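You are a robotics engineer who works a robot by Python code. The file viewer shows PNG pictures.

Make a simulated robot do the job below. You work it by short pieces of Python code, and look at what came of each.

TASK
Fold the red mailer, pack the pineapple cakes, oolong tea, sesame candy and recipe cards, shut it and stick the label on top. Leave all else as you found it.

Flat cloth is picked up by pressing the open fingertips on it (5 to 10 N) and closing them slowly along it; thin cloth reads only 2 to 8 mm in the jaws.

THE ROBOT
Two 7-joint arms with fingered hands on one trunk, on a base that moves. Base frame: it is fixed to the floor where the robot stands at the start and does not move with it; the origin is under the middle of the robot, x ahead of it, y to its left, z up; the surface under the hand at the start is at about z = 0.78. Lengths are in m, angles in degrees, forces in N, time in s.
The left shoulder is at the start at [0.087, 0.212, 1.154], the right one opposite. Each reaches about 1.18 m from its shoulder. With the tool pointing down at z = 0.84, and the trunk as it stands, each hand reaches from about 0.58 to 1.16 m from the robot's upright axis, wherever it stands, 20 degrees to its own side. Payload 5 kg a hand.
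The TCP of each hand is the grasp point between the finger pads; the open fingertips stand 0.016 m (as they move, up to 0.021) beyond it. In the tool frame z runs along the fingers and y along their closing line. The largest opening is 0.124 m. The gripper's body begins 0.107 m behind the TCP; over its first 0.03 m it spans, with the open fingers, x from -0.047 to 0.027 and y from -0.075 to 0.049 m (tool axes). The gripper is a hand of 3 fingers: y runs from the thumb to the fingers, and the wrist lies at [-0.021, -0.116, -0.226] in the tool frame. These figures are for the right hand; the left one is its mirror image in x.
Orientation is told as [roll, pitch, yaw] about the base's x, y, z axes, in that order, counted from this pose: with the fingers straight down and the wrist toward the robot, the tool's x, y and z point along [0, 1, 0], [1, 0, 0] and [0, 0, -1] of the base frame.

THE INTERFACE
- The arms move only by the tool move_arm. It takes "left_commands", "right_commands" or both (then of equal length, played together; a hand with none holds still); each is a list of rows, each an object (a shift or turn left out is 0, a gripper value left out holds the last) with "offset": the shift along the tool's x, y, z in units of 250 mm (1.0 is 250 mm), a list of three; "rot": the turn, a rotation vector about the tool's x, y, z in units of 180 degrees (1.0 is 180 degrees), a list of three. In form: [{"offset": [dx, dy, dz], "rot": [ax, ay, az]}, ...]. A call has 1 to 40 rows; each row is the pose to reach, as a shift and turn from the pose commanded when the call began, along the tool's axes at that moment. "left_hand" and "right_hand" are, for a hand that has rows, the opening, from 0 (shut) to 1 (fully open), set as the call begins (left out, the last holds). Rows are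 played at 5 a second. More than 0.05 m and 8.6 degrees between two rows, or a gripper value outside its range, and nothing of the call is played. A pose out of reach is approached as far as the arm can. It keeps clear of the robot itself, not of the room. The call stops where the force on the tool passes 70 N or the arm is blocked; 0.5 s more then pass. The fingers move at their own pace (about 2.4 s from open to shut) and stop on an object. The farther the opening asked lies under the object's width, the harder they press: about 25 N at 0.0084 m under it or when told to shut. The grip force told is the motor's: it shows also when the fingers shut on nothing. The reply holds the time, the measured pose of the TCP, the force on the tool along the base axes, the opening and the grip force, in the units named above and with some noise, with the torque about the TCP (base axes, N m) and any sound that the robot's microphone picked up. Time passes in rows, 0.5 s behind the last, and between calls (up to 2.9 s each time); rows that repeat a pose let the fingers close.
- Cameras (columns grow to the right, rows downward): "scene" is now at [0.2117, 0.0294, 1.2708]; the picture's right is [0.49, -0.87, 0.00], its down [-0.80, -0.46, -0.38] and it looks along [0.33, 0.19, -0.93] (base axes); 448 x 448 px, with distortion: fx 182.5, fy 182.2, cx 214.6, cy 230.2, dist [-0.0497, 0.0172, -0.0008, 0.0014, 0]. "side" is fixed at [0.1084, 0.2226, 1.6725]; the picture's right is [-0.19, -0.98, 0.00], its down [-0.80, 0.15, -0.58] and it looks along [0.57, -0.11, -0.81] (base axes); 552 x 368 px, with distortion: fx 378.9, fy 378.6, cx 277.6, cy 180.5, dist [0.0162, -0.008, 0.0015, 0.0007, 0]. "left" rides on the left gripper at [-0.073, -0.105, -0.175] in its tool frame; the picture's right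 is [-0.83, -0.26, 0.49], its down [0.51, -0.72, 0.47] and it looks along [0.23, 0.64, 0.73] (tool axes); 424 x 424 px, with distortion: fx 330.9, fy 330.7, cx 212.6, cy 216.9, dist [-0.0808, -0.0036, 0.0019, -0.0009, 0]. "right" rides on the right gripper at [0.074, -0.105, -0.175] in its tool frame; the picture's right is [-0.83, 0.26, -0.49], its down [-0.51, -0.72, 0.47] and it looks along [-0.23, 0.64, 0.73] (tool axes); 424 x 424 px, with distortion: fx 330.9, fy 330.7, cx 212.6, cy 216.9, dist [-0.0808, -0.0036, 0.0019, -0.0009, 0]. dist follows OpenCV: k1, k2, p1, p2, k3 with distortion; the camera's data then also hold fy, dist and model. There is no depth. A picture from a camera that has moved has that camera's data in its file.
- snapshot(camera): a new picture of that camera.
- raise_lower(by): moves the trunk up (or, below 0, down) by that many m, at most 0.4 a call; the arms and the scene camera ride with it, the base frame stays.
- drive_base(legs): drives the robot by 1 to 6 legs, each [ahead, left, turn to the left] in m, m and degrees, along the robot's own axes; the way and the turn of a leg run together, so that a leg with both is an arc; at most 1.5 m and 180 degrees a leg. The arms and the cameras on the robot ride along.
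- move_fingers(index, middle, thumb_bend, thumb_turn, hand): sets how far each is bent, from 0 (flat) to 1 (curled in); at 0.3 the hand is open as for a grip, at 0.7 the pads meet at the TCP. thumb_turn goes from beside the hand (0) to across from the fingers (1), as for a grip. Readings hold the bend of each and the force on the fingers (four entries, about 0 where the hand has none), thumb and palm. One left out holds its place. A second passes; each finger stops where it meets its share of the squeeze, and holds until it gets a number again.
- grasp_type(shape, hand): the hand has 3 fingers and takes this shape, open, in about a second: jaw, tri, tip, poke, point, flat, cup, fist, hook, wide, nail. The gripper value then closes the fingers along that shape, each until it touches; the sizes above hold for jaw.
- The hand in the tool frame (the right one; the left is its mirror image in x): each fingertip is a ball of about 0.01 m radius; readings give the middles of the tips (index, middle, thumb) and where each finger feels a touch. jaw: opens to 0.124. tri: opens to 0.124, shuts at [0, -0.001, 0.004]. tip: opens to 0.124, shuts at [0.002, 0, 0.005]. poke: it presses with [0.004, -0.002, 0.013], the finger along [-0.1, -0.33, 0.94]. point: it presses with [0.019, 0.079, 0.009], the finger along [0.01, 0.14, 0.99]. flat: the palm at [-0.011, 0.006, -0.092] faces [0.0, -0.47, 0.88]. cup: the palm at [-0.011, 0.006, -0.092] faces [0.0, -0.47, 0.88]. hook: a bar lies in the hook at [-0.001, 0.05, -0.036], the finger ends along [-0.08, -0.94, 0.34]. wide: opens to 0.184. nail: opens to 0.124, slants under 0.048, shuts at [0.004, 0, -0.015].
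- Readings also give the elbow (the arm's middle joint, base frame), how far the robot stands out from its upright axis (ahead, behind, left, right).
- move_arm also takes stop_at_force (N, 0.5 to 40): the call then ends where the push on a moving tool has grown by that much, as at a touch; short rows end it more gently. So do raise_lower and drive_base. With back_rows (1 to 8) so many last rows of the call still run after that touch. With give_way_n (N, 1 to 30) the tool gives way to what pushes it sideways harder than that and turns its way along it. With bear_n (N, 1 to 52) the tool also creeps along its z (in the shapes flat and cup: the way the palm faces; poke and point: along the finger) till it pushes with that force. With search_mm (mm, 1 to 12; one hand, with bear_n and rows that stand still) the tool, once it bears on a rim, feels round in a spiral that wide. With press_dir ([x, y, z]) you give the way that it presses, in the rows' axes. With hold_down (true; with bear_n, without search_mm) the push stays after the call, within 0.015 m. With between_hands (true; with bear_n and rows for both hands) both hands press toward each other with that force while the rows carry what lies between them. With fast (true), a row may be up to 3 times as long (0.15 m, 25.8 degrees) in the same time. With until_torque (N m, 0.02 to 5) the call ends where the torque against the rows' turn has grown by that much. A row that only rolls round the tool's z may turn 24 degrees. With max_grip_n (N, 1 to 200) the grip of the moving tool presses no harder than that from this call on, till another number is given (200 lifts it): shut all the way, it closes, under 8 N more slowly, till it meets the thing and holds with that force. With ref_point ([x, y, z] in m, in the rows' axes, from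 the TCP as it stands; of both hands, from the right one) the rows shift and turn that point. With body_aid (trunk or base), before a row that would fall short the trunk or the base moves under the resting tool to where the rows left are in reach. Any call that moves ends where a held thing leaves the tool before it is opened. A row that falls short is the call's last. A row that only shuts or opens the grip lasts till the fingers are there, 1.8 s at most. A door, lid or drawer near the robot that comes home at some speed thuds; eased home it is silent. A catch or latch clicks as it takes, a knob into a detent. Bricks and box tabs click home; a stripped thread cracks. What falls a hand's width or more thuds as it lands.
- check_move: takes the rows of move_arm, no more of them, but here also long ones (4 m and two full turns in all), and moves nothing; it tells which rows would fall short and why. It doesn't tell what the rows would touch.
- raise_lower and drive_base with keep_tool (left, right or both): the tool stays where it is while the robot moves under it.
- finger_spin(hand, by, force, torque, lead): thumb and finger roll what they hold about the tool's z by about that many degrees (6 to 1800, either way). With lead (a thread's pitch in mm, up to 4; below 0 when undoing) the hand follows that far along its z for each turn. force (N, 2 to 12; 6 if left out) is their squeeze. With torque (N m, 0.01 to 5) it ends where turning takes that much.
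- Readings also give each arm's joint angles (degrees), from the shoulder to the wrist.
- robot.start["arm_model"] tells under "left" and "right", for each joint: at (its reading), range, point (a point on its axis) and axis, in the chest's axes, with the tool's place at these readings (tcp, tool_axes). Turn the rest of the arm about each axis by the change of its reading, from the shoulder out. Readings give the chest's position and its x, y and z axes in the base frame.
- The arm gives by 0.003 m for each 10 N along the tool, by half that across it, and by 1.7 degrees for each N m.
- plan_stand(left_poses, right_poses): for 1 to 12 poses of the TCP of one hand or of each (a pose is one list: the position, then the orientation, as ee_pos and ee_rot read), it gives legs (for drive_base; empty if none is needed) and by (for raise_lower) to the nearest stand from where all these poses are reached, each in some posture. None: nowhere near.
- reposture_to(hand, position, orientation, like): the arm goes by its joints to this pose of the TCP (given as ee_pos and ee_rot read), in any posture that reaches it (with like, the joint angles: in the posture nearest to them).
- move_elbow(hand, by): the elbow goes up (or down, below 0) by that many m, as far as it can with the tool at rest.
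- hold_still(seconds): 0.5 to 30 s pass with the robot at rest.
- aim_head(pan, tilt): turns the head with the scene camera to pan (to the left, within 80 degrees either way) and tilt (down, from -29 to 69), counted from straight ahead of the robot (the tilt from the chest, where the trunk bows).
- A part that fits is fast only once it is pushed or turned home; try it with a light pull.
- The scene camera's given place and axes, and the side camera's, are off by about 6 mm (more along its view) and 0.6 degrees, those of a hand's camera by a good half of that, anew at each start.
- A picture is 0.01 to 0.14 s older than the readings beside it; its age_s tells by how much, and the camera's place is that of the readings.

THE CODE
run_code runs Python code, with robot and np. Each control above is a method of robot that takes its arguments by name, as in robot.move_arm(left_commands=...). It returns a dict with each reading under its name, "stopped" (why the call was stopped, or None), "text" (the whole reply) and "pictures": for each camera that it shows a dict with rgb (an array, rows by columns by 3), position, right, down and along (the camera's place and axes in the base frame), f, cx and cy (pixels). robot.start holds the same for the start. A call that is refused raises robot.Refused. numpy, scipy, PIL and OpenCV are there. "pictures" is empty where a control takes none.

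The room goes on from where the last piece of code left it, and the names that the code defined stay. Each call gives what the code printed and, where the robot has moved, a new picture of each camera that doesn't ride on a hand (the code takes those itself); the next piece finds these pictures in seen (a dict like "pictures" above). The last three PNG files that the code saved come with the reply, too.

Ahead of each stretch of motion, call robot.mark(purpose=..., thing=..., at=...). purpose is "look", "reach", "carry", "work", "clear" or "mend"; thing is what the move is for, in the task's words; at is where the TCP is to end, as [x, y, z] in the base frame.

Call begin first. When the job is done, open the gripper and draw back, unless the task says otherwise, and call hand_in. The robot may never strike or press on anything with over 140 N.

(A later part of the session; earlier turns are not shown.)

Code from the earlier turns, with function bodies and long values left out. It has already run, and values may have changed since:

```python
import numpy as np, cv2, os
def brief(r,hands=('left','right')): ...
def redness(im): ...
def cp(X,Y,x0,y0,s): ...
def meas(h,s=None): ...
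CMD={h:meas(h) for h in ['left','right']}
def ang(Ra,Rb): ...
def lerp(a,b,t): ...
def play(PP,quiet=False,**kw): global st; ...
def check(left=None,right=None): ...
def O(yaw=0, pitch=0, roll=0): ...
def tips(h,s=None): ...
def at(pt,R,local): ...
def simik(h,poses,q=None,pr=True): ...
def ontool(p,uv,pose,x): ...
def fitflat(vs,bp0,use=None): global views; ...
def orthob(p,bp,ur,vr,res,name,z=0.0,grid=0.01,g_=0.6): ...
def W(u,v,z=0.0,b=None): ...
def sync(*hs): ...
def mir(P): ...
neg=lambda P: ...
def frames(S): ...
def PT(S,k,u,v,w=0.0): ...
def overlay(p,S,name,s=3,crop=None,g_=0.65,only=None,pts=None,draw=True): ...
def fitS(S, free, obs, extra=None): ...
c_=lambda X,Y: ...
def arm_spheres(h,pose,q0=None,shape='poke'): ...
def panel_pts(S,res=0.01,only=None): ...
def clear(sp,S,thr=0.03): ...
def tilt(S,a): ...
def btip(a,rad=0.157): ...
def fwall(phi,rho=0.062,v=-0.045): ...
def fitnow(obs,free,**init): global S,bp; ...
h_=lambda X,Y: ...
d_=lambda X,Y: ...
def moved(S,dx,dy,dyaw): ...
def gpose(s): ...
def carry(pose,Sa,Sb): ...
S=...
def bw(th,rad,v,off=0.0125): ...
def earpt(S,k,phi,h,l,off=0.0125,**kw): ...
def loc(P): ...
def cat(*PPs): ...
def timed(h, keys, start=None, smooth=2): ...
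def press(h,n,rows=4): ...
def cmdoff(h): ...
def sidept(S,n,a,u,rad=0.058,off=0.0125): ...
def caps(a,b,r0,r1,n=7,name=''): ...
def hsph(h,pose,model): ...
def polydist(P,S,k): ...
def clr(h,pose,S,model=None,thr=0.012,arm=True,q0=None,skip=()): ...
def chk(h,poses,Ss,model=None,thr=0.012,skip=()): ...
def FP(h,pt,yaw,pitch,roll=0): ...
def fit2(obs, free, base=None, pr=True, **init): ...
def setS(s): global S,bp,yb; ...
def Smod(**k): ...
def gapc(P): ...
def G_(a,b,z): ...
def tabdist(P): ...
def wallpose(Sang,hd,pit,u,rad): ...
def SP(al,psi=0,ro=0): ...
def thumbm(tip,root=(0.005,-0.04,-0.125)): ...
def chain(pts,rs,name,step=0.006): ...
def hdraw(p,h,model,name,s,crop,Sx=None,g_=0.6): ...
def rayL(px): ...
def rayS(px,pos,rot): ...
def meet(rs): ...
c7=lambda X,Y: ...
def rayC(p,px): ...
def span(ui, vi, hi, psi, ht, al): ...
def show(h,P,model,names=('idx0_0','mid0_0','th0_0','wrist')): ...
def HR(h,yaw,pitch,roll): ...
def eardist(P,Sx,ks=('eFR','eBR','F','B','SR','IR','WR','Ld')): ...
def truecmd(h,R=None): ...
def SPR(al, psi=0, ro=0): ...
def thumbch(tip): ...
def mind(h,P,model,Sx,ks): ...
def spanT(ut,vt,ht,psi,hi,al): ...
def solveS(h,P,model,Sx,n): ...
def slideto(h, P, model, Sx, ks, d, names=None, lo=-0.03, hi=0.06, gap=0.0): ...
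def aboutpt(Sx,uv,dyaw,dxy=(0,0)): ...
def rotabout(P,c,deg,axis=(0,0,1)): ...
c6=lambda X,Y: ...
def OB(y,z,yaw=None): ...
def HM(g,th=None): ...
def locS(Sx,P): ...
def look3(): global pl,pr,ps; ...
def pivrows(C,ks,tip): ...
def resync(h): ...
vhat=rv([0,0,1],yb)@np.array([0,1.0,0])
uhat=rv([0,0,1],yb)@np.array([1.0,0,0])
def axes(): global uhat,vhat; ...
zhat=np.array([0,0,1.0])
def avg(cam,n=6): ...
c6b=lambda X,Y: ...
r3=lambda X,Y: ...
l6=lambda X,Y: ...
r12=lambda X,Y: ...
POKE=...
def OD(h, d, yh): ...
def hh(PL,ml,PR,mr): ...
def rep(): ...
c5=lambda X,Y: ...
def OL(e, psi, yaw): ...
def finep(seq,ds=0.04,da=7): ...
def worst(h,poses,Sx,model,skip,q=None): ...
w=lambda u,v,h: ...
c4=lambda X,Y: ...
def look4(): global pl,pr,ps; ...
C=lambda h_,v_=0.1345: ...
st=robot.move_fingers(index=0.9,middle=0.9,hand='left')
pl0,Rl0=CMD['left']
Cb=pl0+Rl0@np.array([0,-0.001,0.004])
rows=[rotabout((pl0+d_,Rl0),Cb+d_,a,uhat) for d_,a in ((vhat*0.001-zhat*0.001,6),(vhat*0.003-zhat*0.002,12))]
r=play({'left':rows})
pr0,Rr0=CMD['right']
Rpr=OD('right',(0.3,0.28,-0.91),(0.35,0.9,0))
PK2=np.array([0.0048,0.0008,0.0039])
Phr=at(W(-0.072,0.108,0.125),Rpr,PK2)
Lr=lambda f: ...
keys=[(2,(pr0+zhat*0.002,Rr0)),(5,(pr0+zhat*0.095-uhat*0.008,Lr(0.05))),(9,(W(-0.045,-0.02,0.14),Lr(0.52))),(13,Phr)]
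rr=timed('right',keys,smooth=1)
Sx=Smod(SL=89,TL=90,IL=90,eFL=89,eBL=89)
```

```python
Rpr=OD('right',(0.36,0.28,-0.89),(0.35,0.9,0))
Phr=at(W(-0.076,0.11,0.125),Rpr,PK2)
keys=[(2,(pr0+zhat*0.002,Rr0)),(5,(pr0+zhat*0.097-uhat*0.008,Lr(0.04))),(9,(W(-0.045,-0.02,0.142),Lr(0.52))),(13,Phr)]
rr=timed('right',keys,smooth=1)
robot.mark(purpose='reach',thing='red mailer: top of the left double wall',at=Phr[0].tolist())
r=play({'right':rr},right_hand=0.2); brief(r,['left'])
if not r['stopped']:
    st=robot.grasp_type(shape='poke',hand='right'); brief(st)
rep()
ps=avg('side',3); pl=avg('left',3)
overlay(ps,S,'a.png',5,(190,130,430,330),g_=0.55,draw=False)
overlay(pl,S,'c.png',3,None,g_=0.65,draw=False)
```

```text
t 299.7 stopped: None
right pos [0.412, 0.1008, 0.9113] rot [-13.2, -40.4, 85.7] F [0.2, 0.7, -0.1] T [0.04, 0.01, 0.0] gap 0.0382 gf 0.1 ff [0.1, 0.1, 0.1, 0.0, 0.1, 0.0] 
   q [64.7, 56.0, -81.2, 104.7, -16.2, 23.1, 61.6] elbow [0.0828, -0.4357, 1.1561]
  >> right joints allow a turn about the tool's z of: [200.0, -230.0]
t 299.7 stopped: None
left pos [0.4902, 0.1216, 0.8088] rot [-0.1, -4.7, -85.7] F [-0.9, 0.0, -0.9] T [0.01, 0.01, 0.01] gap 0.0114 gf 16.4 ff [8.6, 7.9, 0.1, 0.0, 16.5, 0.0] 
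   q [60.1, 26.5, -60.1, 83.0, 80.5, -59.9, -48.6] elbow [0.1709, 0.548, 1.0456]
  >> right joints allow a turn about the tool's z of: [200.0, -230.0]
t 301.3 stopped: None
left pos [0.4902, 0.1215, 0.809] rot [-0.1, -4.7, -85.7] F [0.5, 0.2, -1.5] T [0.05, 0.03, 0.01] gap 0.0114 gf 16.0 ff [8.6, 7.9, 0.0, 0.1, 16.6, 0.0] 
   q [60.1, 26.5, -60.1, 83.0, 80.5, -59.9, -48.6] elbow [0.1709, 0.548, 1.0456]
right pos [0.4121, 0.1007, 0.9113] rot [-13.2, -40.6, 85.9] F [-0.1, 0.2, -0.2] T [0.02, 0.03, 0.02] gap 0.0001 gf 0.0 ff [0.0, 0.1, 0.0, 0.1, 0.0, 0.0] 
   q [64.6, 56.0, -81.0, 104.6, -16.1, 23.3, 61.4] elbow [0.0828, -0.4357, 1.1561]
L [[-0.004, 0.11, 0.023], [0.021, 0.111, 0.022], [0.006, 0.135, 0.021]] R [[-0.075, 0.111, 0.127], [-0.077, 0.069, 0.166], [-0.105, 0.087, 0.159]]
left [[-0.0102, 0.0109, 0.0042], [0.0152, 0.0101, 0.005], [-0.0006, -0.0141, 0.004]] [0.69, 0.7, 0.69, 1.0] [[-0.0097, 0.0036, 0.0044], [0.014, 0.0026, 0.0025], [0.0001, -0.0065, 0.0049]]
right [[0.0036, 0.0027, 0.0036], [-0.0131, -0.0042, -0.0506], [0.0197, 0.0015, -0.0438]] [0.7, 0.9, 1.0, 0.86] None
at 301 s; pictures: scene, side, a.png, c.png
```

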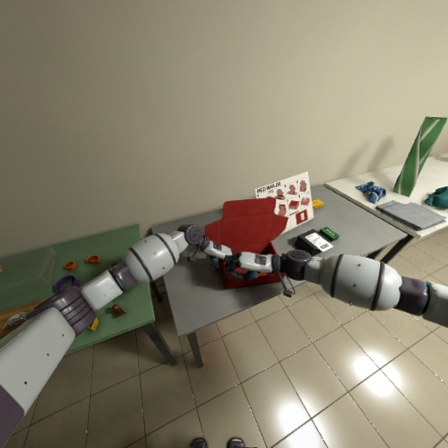

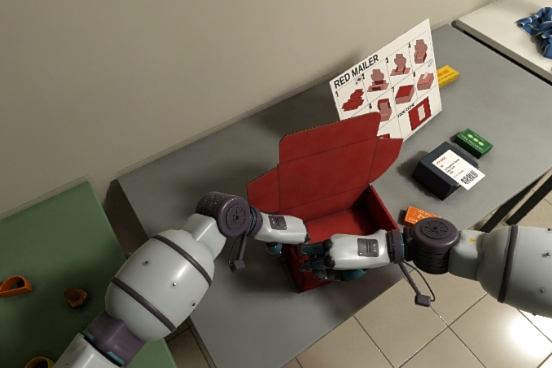

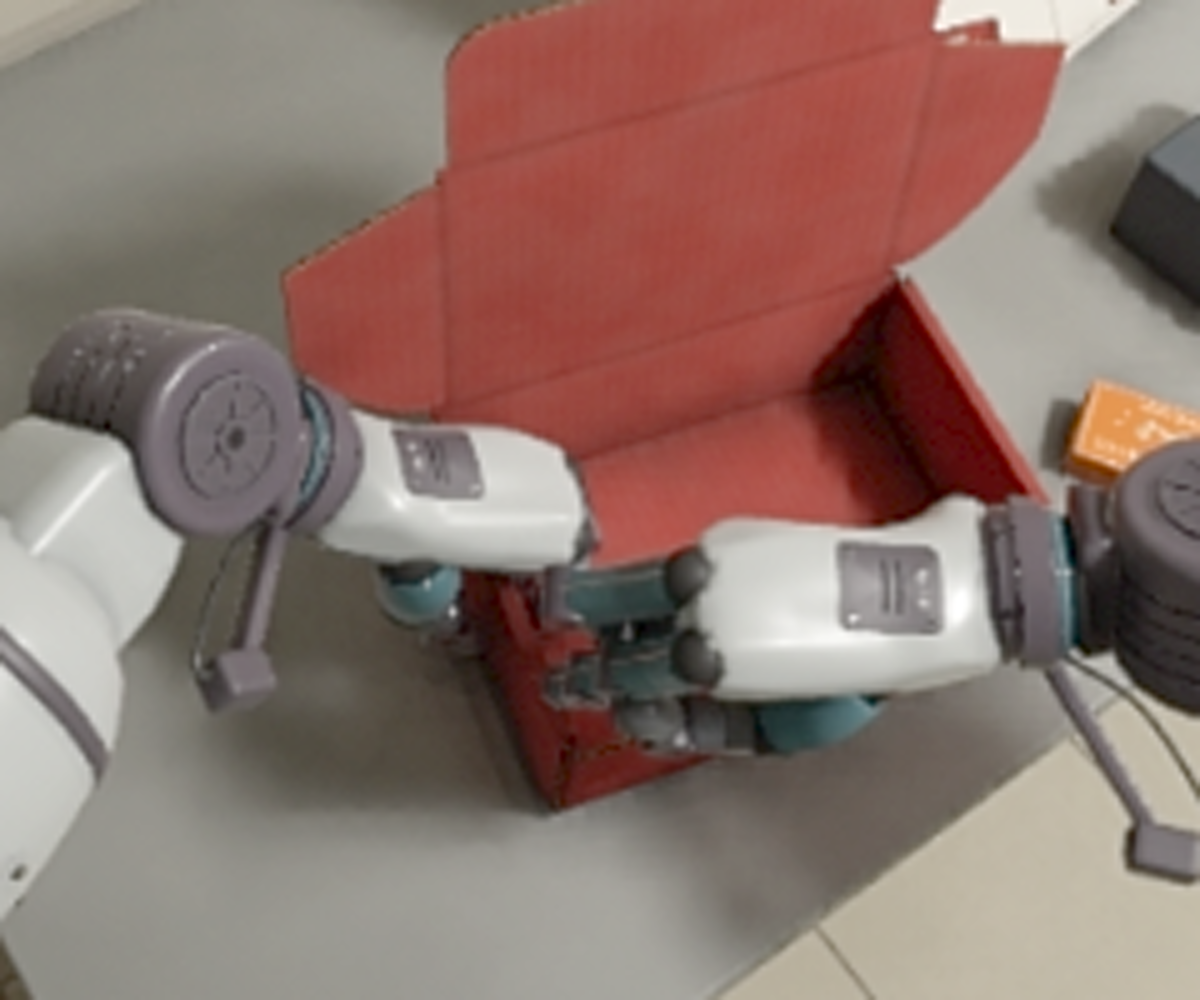

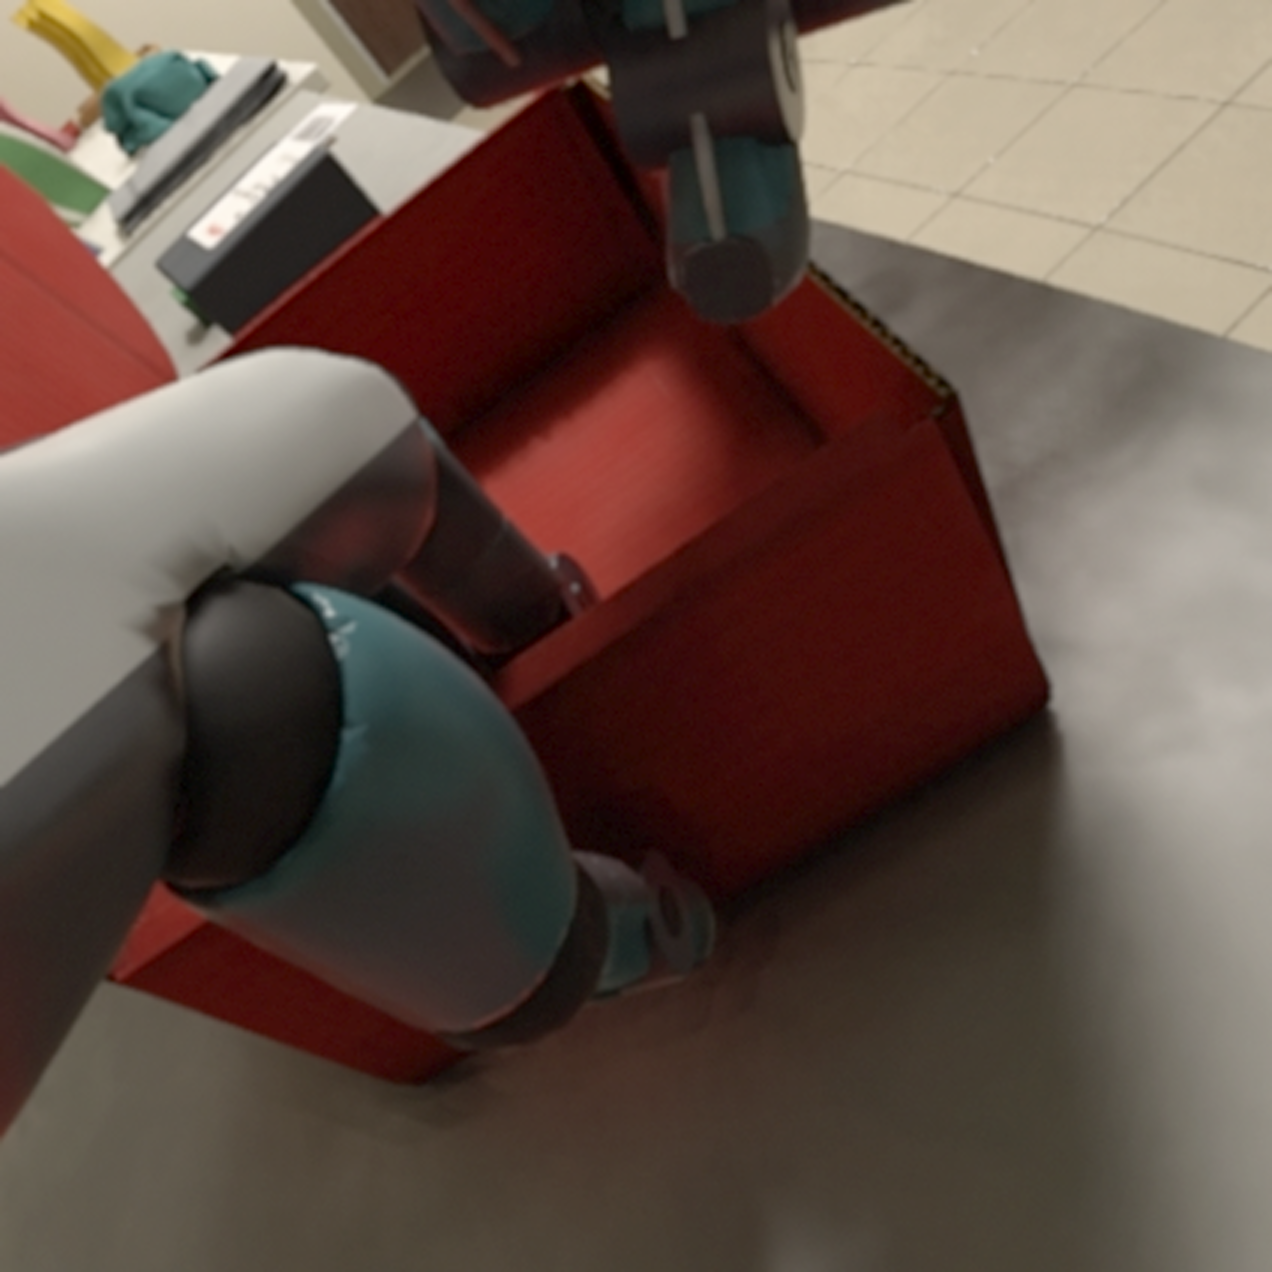

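```python
c5b=lambda X,Y: cp(X,Y,190,130,5)
obs=[(ps,c5b(282,272),'WL',0.305,0.1935),(ps,c5b(440,170),'Ld',0.339,0.1195),(ps,c5b(935,33),'Ld',0.339,-0.1195),(ps,c5b(1063,43),'WR',0.305,-0.1935),(ps,c5b(897,268),'B',0.1696,-0.1273),(ps,c5b(910,278),'SR',0.0875,-0.2145),(ps,c5b(557,812),'base',-0.0866,0.1302),
(pl,r3(1050,700),'SL',-0.0875,0.1302),(pl,r3(418,1084),'SL',0.0875,0.1302),(pl,r3(113,980),'SL',0.0875,0.2145),(pl,r3(937,420),'SL',-0.0875,0.2145),(pl,r3(952,395),'F',-0.1696,0.1273),(pl,r3(585,83),'F',-0.1696,-0.1273)]
s4=fit2(obs,['x','y','z','pit','rol','yaw','F','B','SL','WL','WR'],base=Smod(SL=89,TL=85,IL=95,eFL=89,eBL=89),yaw=8)
print(locS(s4,tips('left')),locS(s4,tips('right')))
Rb3,tb3=frames(s4)['base']
Ih=PT(s4,'TL',-0.066,0.2225); print(locS(s4,[Ih]))
overlay(pl,s4,'c.png',3,None,g_=0.65,pts=np.array([tips('right')[0],Ih]))
```

```text
{'x': 0.5055, 'y': -0.0035, 'z': 0.7816, 'pit': -0.7247, 'rol': 1.2037, 'yaw': 9.0592, 'F': 85.6687, 'B': 84.4961, 'SL': 88.4523, 'WL': 1.5769, 'WR': -1.5643} res [0.4, -0.2, 0.6, -0.4, 1.1, -0.6, -0.0, 0.0, -0.7, 0.6, -0.3, -0.2, -0.2, 0.6, 0.6, -0.7, -2.5, 0.8, 0.9, -0.3, -0.1, 0.9, 0.1, -0.1, -0.9, -0.4]
[[-0.0063  0.116   0.0218]
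 [ 0.0191  0.1146  0.0206]
 [ 0.0053  0.14    0.0193]] [[-0.0758  0.1256  0.1266]
 [-0.0811  0.0846  0.166 ]
 [-0.1077  0.1045  0.1589]]
[[-0.066   0.1245  0.0852]]
at 301 s; pictures: c.png
```

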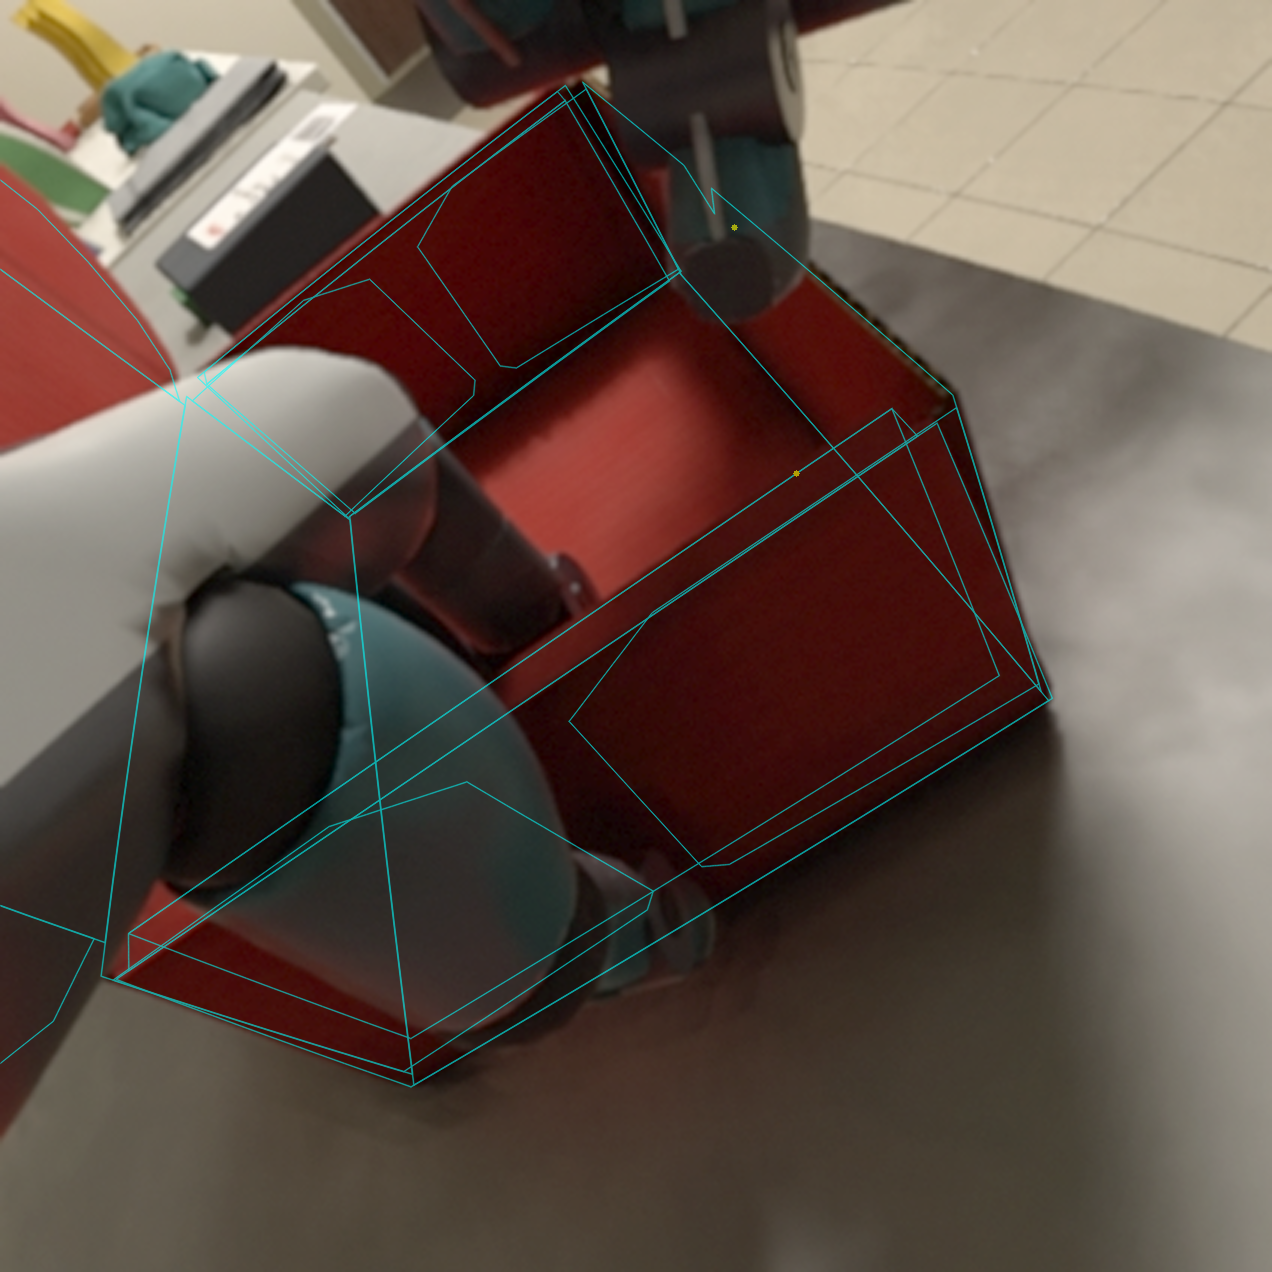

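```python
p_,R_=CMD['right']; cur=meas('right')[0]+meas('right')[1]@PK2
t1=Ih+Rb3@np.array([0,-0.002,0.017]); d1=t1-cur; dn=-Rb3[:,2]
robot.mark(purpose='work',thing='red mailer: press the left wall top down so its tabs click',at=(p_+d1+dn*0.015).tolist())
r=play({'right':[(p_+d1*0.6,R_),(p_+d1,R_)]},quiet=True)
print(locS(s4,tips('right')),st['right_fingertips'][0])
p_,R_=CMD['right']
rows=[(p_+dn*0.005*(i+1),R_) for i in range(6)]
r=play({'right':rows},stop_at_force=18); brief(r,['left'])
print(locS(s4,tips('right')),st.get('right_touch'))
pl=avg('left',2); overlay(pl,s4,'c.png',3,None,g_=0.65,draw=False)
```

```text
[[-0.0671  0.1206  0.1011]
 [-0.0724  0.0781  0.1465]
 [-0.0892  0.0898  0.1376]] [0.0052, 0.0001, 0.0026]
t 304.1 stopped: stopped in row 6 (right hand): the force on the tool changed by as much as was asked; the commanded pose now lies on the row's line, as far along as the tool got
right pos [0.4242, 0.1004, 0.8754] rot [-13.3, -41.3, 86.0] F [0.7, -0.8, 8.2] T [0.1, 0.04, 0.0] gap 0.0001 gf 0.0 ff [9.9, 0.0, 0.0, 0.0, 0.0, 0.1] 
   q [61.0, 53.1, -78.7, 98.9, -15.0, 26.8, 57.8] elbow [0.0857, -0.4219, 1.1289]
  >> right joints allow a turn about the tool's z of: [180.0, -230.0]
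  >> stopped in row 6 (right hand): the force on the tool changed by as much as was asked; the commanded pose now lies on the row's line, as far along as the tool got
t 304.1 stopped: stopped in row 6 (right hand): the force on the tool changed by as much as was asked; the commanded pose now lies on the row's line, as far along as the tool got
left pos [0.4895, 0.1218, 0.8075] rot [0.0, -4.7, -85.8] F [-1.1, -0.4, -1.4] T [0.06, 0.05, -0.02] gap 0.0113 gf 16.9 ff [7.8, 9.0, 0.1, 0.0, 16.9, 0.1] 
   q [60.0, 26.5, -60.1, 82.7, 80.6, -59.9, -49.1] elbow [0.1711, 0.5493, 1.0443]
  >> right joints allow a turn about the tool's z of: [180.0, -230.0]
  >> stopped in row 6 (right hand): the force on the tool changed by as much as was asked; the commanded pose now lies on the row's line, as far along as the tool got
[[-0.0647  0.1219  0.0898]
 [-0.0719  0.0777  0.1343]
 [-0.0902  0.0894  0.1248]] [[0.0072, 0.0059, 0.0135], None, None]
at 304 s; pictures: scene, side, c.png
```

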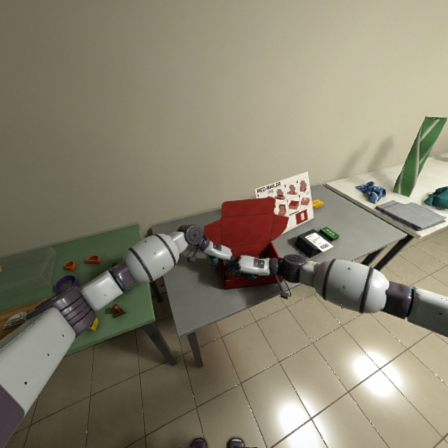

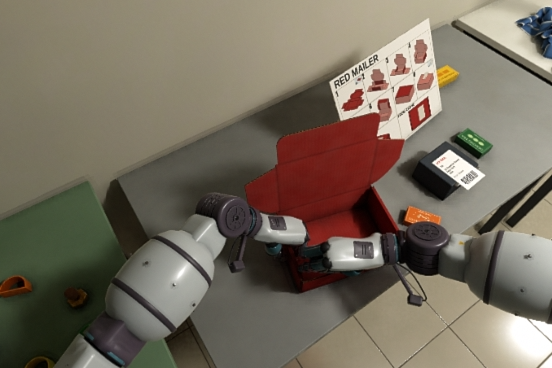

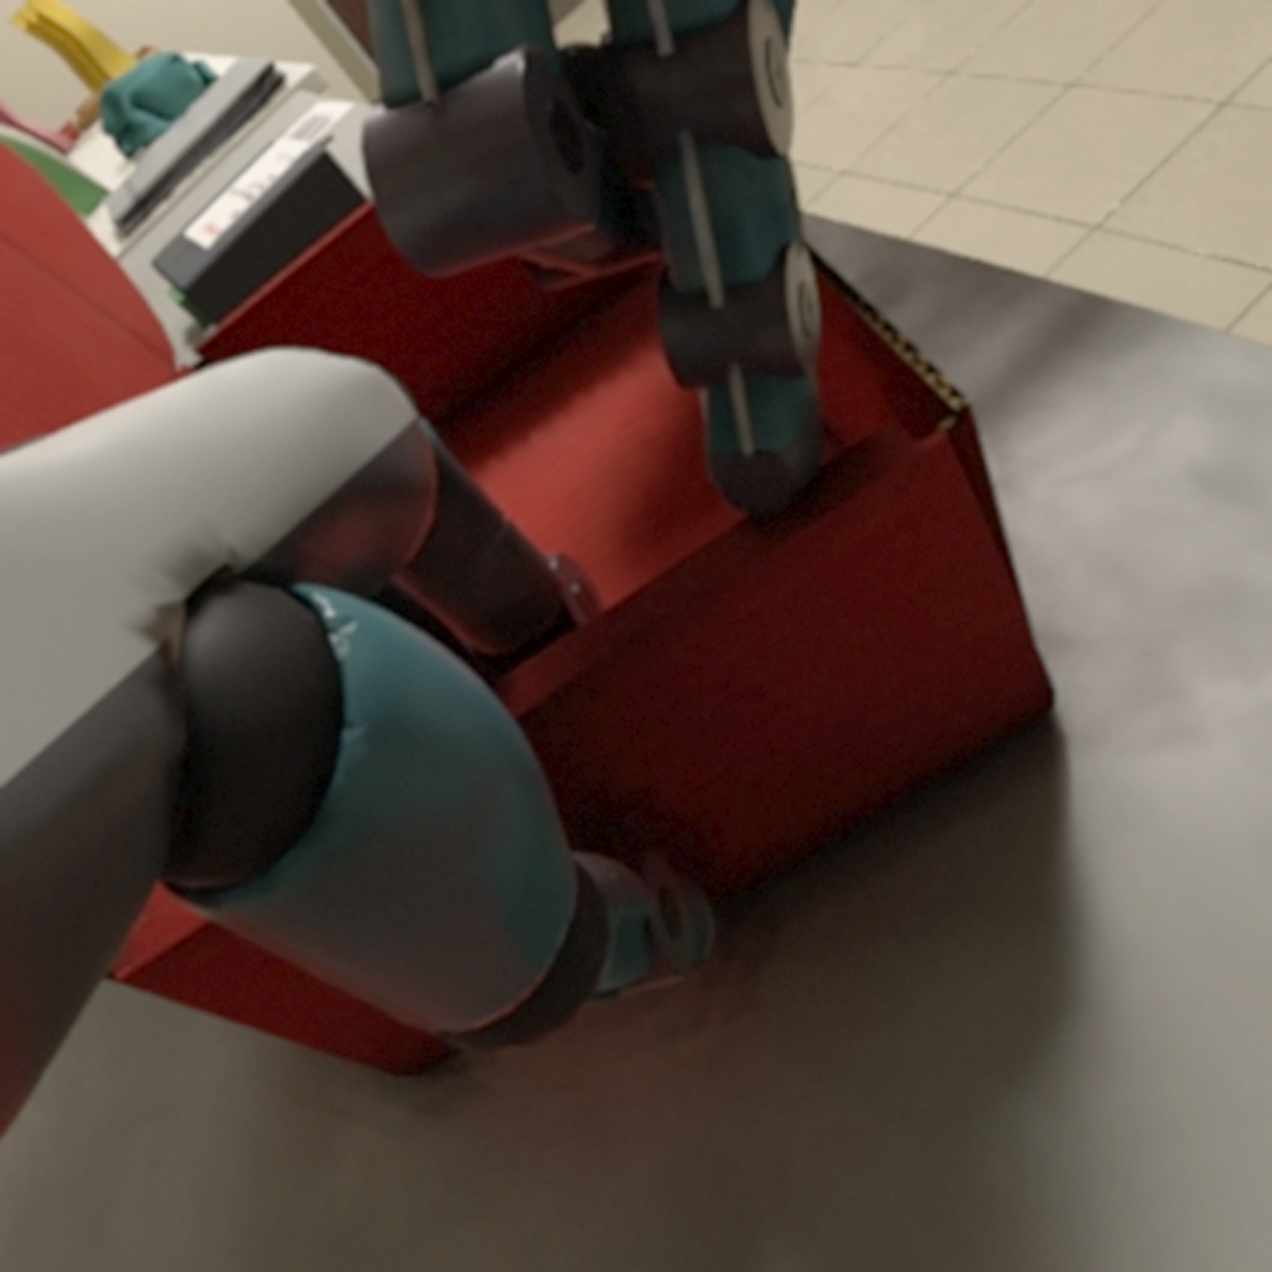

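```python
rep()
st=robot.move_fingers(index=0.92,middle=0.92,thumb_bend=0.76,hand='left'); brief(st); rep()
if 'click' not in st['text']:
    resync('right'); p_,R_=CMD['right']
    rows=[(p_+dn*0.004*(i+1),R_) for i in range(5)]
    r=play({'right':rows},stop_at_force=20); brief(r,['left']); rep()
pl=avg('left',2); overlay(pl,s4,'c.png',3,None,g_=0.65,draw=False)
```

```text
L [[-0.005, 0.11, 0.022], [0.021, 0.111, 0.021], [0.005, 0.136, 0.02]] R [[-0.063, 0.109, 0.091], [-0.067, 0.064, 0.134], [-0.086, 0.074, 0.125]]
left [[-0.0102, 0.0109, 0.0042], [0.0152, 0.0101, 0.005], [-0.0006, -0.0146, 0.0038]] [0.69, 0.7, 0.69, 1.0] [[-0.0104, 0.0038, 0.0042], [0.0141, 0.0027, 0.0024], [0.0005, -0.0056, 0.0045]]
right [[0.0038, 0.0015, 0.0036], [-0.0132, -0.0042, -0.0569], [0.0094, -0.0048, -0.0499]] [0.71, 0.93, 1.0, 1.0] [[0.0072, 0.0059, 0.0135], None, None]
t 305.0 stopped: None
left pos [0.4897, 0.1223, 0.8071] rot [0.0, -4.5, -85.9] F [-1.9, 1.8, -1.5] T [0.07, 0.07, -0.12] gap 0.011 gf 20.3 ff [7.9, 12.0, 0.1, 0.0, 21.1, 0.0] 
   q [60.0, 26.5, -60.1, 82.7, 80.6, -60.0, -49.1] elbow [0.1711, 0.5493, 1.0443]
right pos [0.4257, 0.1004, 0.8751] rot [-13.5, -40.8, 86.0] F [1.9, -0.8, 5.4] T [0.07, 0.02, -0.02] gap 0.0001 gf 0.0 ff [8.4, 0.0, 0.0, 0.0, 0.0, 0.0] 
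   q [61.4, 53.1, -79.1, 99.2, -15.4, 26.2, 58.2] elbow [0.0848, -0.4201, 1.1294]
L [[-0.004, 0.111, 0.021], [0.021, 0.111, 0.02], [0.005, 0.134, 0.02]] R [[-0.062, 0.11, 0.088], [-0.066, 0.064, 0.134], [-0.084, 0.073, 0.125]]
left [[-0.0102, 0.0109, 0.0042], [0.0152, 0.0101, 0.005], [-0.0013, -0.0123, 0.0036]] [0.69, 0.7, 0.69, 1.0] [[-0.0111, 0.004, 0.0038], [0.0153, 0.0022, 0.003], [0.0006, -0.0058, 0.0032]]
right [[0.0046, 0.001, 0.0054], [-0.0132, -0.0042, -0.0569], [0.0078, -0.0051, -0.0503]] [0.71, 0.93, 1.0, 1.0] [[0.0079, 0.0058, 0.0132], None, None]
t 306.5 stopped: stopped in row 5 (right hand): the force on the tool changed by as much as was asked; the commanded pose now lies on the row's line, as far along as the tool got
right pos [0.4245, 0.101, 0.8763] rot [-13.6, -41.4, 86.3] F [0.0, -0.6, 10.3] T [0.17, 0.04, -0.01] gap 0.0001 gf 0.0 ff [11.3, 0.0, 0.0, 0.0, 0.0, 0.0] 
   q [61.0, 53.0, -78.7, 98.9, -15.2, 26.9, 57.8] elbow [0.084, -0.4202, 1.129]
  >> right joints allow a turn about the tool's z of: [180.0, -230.0]
  >> stopped in row 5 (right hand): the force on the tool changed by as much as was asked; the commanded pose now lies on the row's line, as far along as the tool got
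t 306.5 stopped: stopped in row 5 (right hand): the force on the tool changed by as much as was asked; the commanded pose now lies on the row's line, as far along as the tool got
left pos [0.4902, 0.1217, 0.8064] rot [0.0, -4.6, -85.9] F [-0.2, -0.5, 0.4] T [0.07, 0.05, -0.09] gap 0.011 gf 21.5 ff [9.4, 12.4, 0.1, 0.0, 21.0, 0.1] 
   q [60.0, 26.5, -60.1, 82.6, 80.7, -59.9, -49.2] elbow [0.1709, 0.5518, 1.0468]
  >> right joints allow a turn about the tool's z of: [180.0, -230.0]
  >> stopped in row 5 (right hand): the force on the tool changed by as much as was asked; the commanded pose now lies on the row's line, as far along as the tool got
L [[-0.004, 0.11, 0.021], [0.021, 0.111, 0.02], [0.005, 0.133, 0.019]] R [[-0.063, 0.111, 0.091], [-0.067, 0.064, 0.135], [-0.086, 0.075, 0.126]]
left [[-0.0102, 0.0109, 0.0042], [0.0152, 0.0101, 0.005], [-0.0013, -0.0123, 0.0036]] [0.69, 0.7, 0.69, 1.0] [[-0.0103, 0.0042, 0.0036], [0.0158, 0.0026, 0.0029], [-0.0002, -0.0054, 0.0043]]
right [[0.0036, 0.0021, 0.0043], [-0.0132, -0.0042, -0.0569], [0.0096, -0.0041, -0.0496]] [0.71, 0.93, 1.0, 1.0] [[0.0079, 0.0041, 0.0156], None, None]
at 306 s; pictures: scene, side, c.png
```

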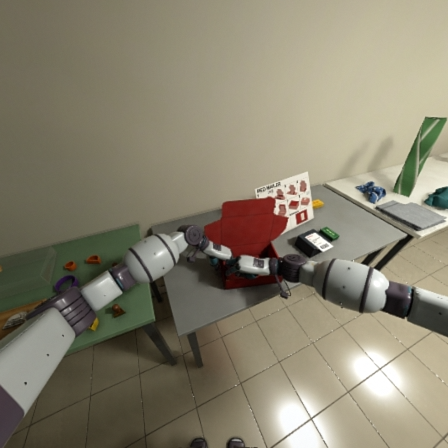

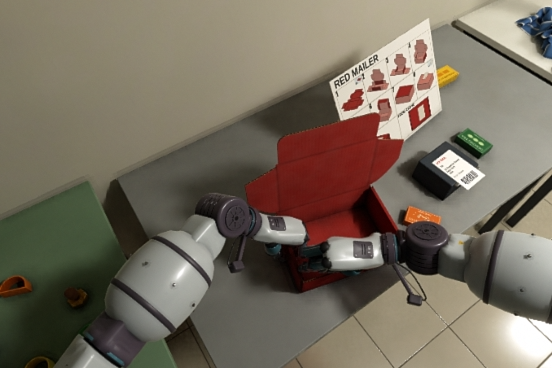

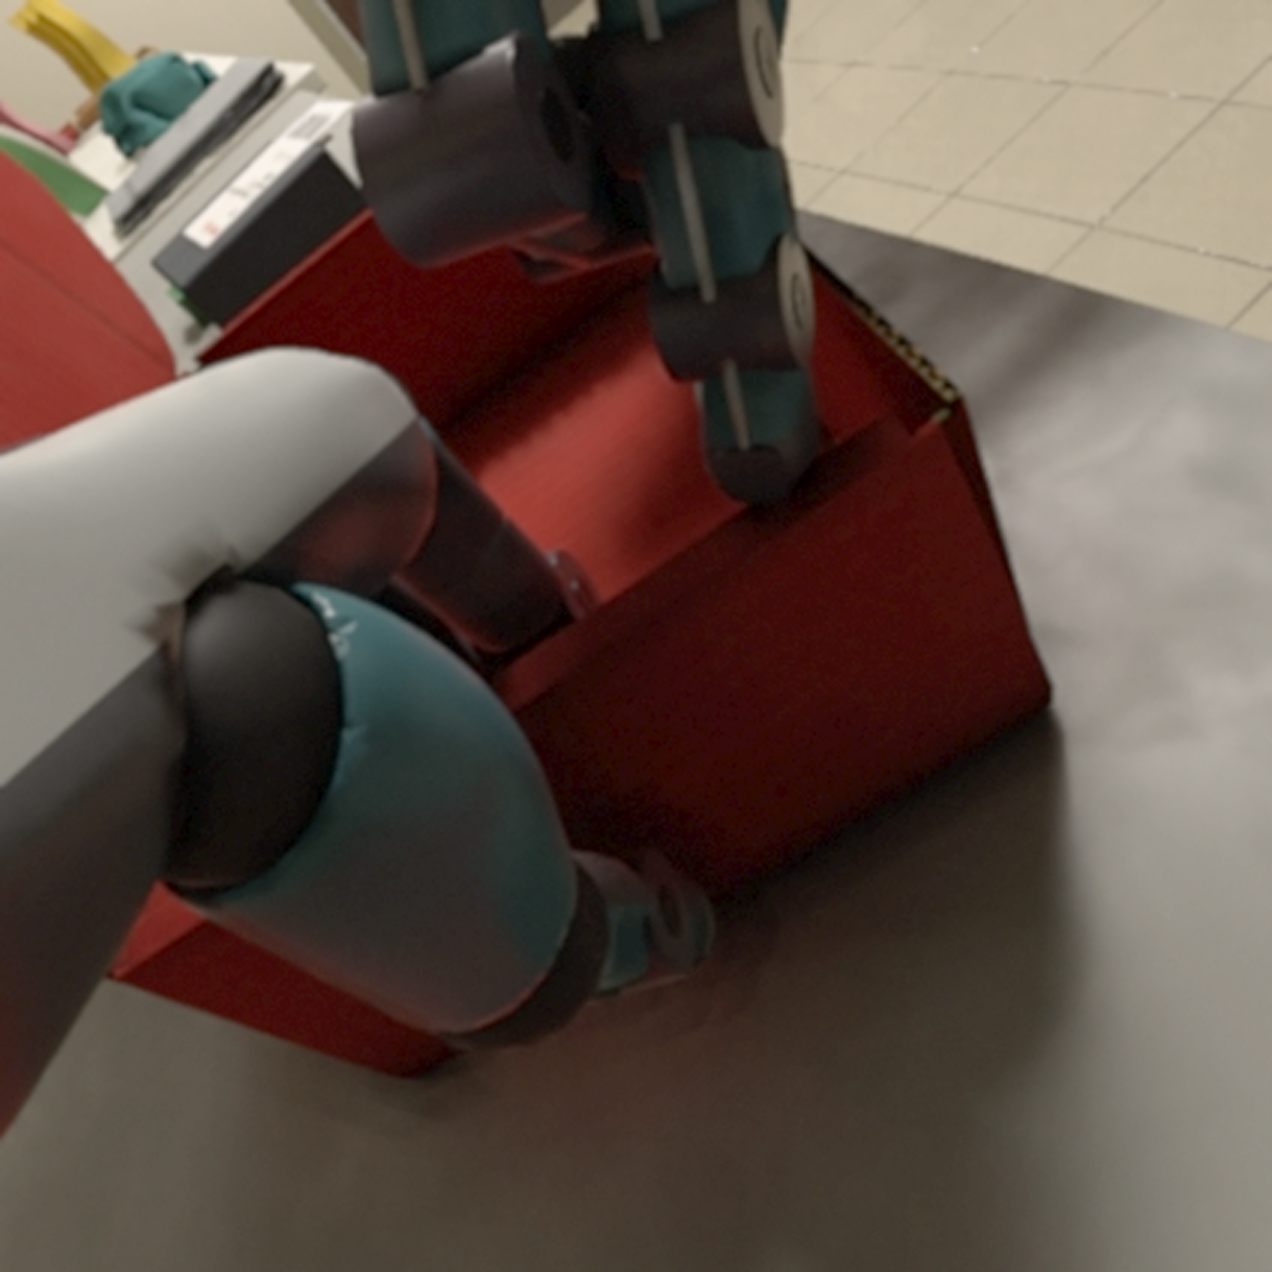

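```python
pr=avg('right',6); pl=avg('left',6)
overlay(pr,s4,'a.png',3,None,g_=0.5,draw=False)
overlay(pl,s4,'b.png',10,(230,100,350,200),g_=0.45,draw=False)
```

```text
at 306 s; pictures: a.png, b.png
```

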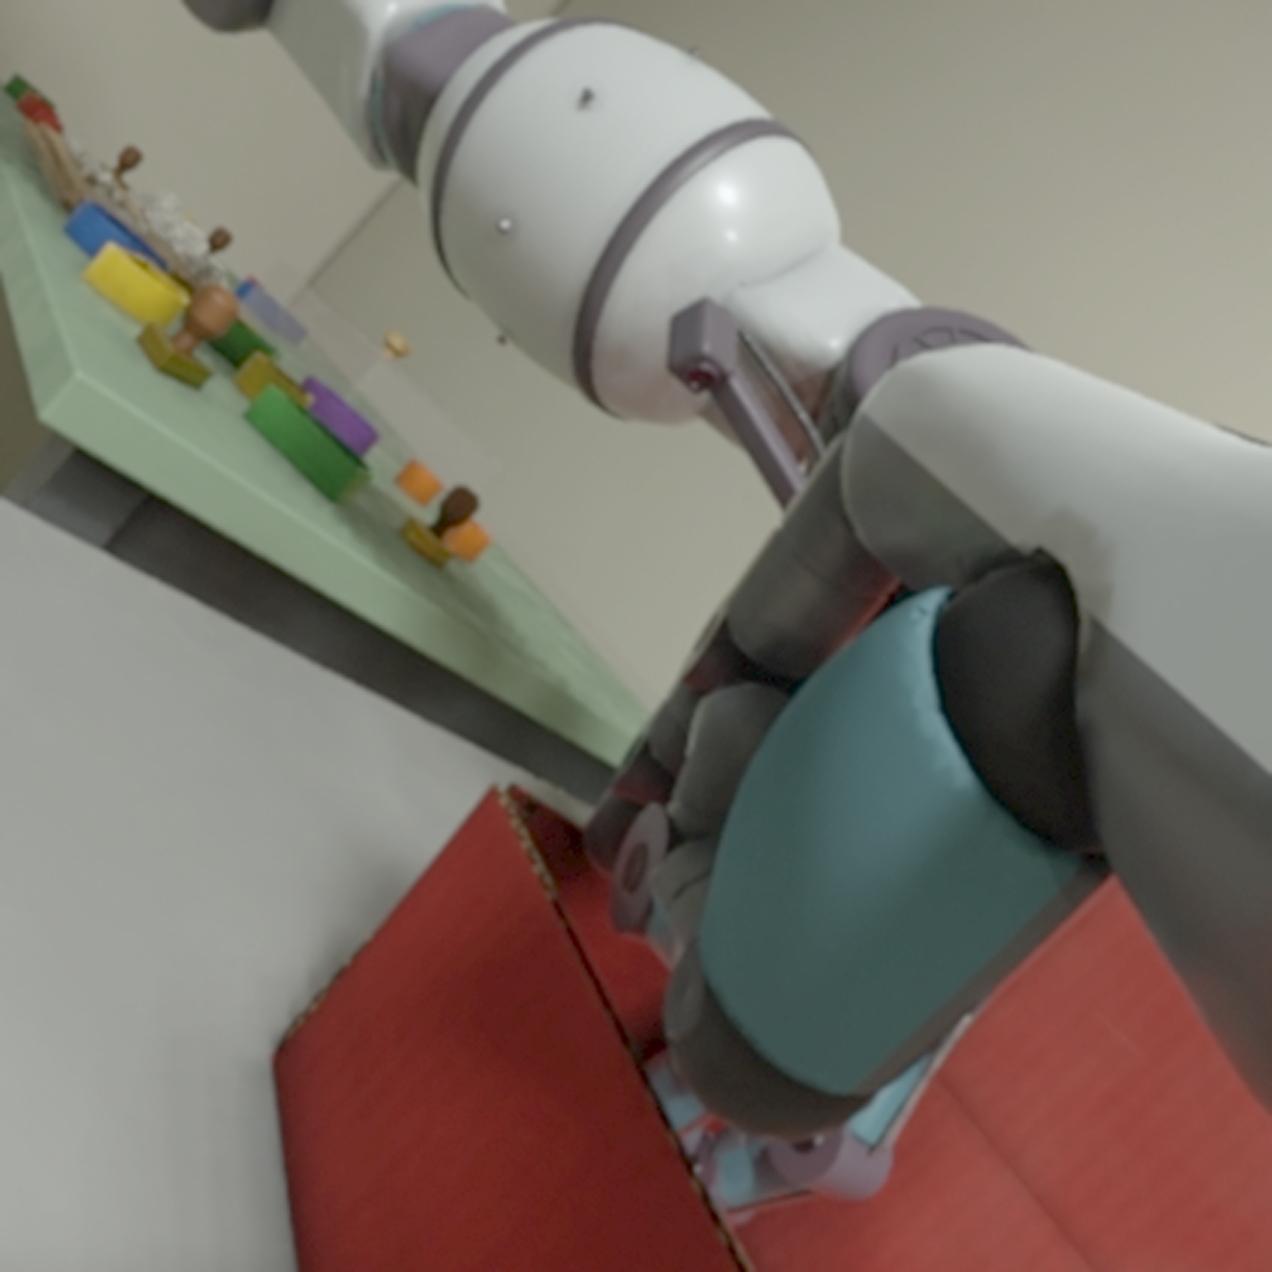

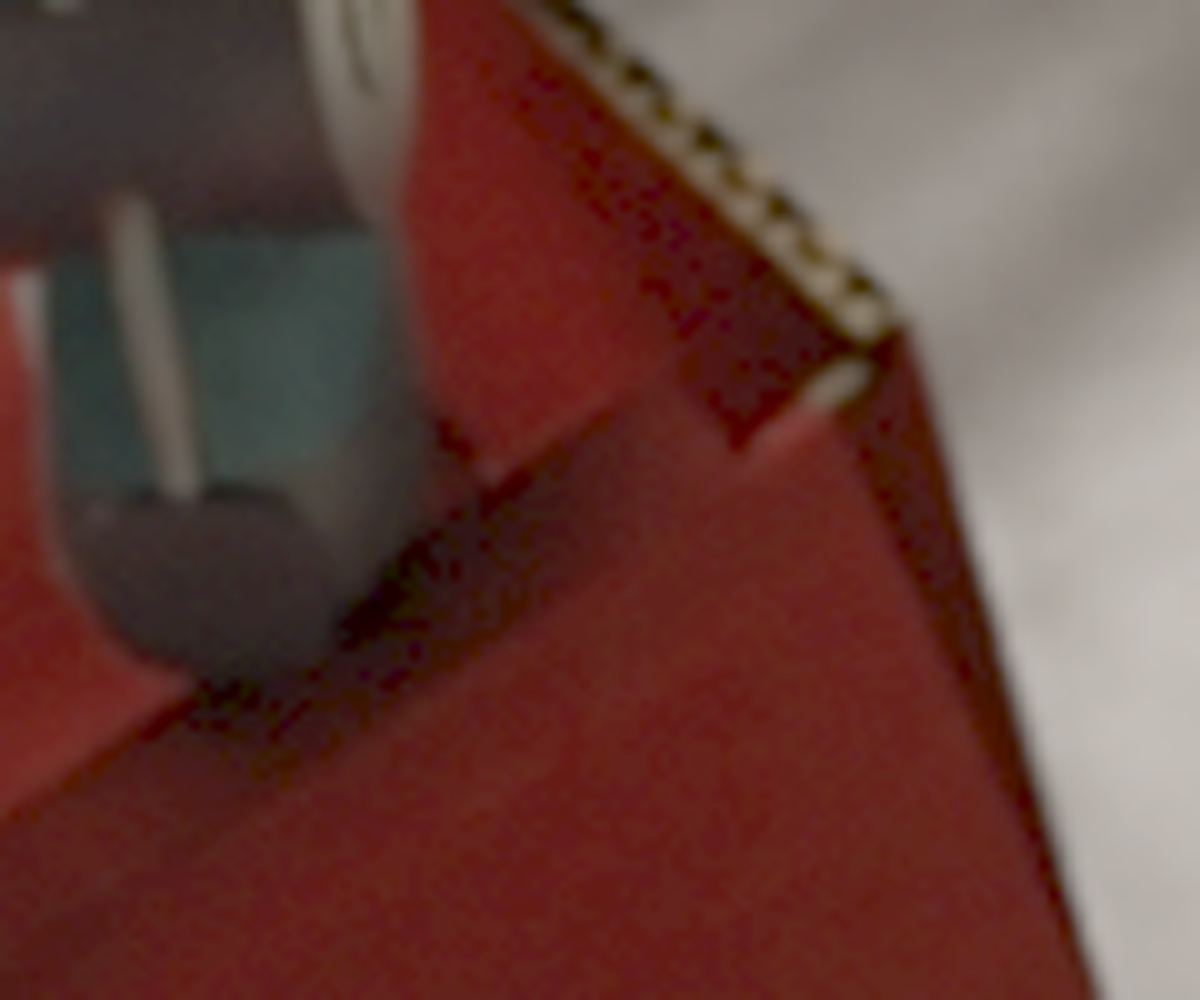

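```python
print(s4)
look4()
```

```text
{'x': 0.5055449055646586, 'y': -0.003490876835780493, 'z': 0.7815713459638316, 'yaw': 9.059207455157445, 'pit': -0.7246598135303122, 'rol': 1.2037371340789191, 'F': 85.66866386821052, 'B': 84.4961411956139, 'eFL': 89, 'eFR': 88, 'eBL': 89, 'eBR': 88, 'Ld': -0.6416789774073098, 'WL': 1.5768752136712179, 'WR': -1.5643450061111266, 'Tk': 0.491414871116086, 'SL': 88.45229792250053, 'TL': 85, 'IL': 95, 'SR': 89, 'TR': 105, 'IR': 75}
at 306 s; pictures: a.png, c.png
```

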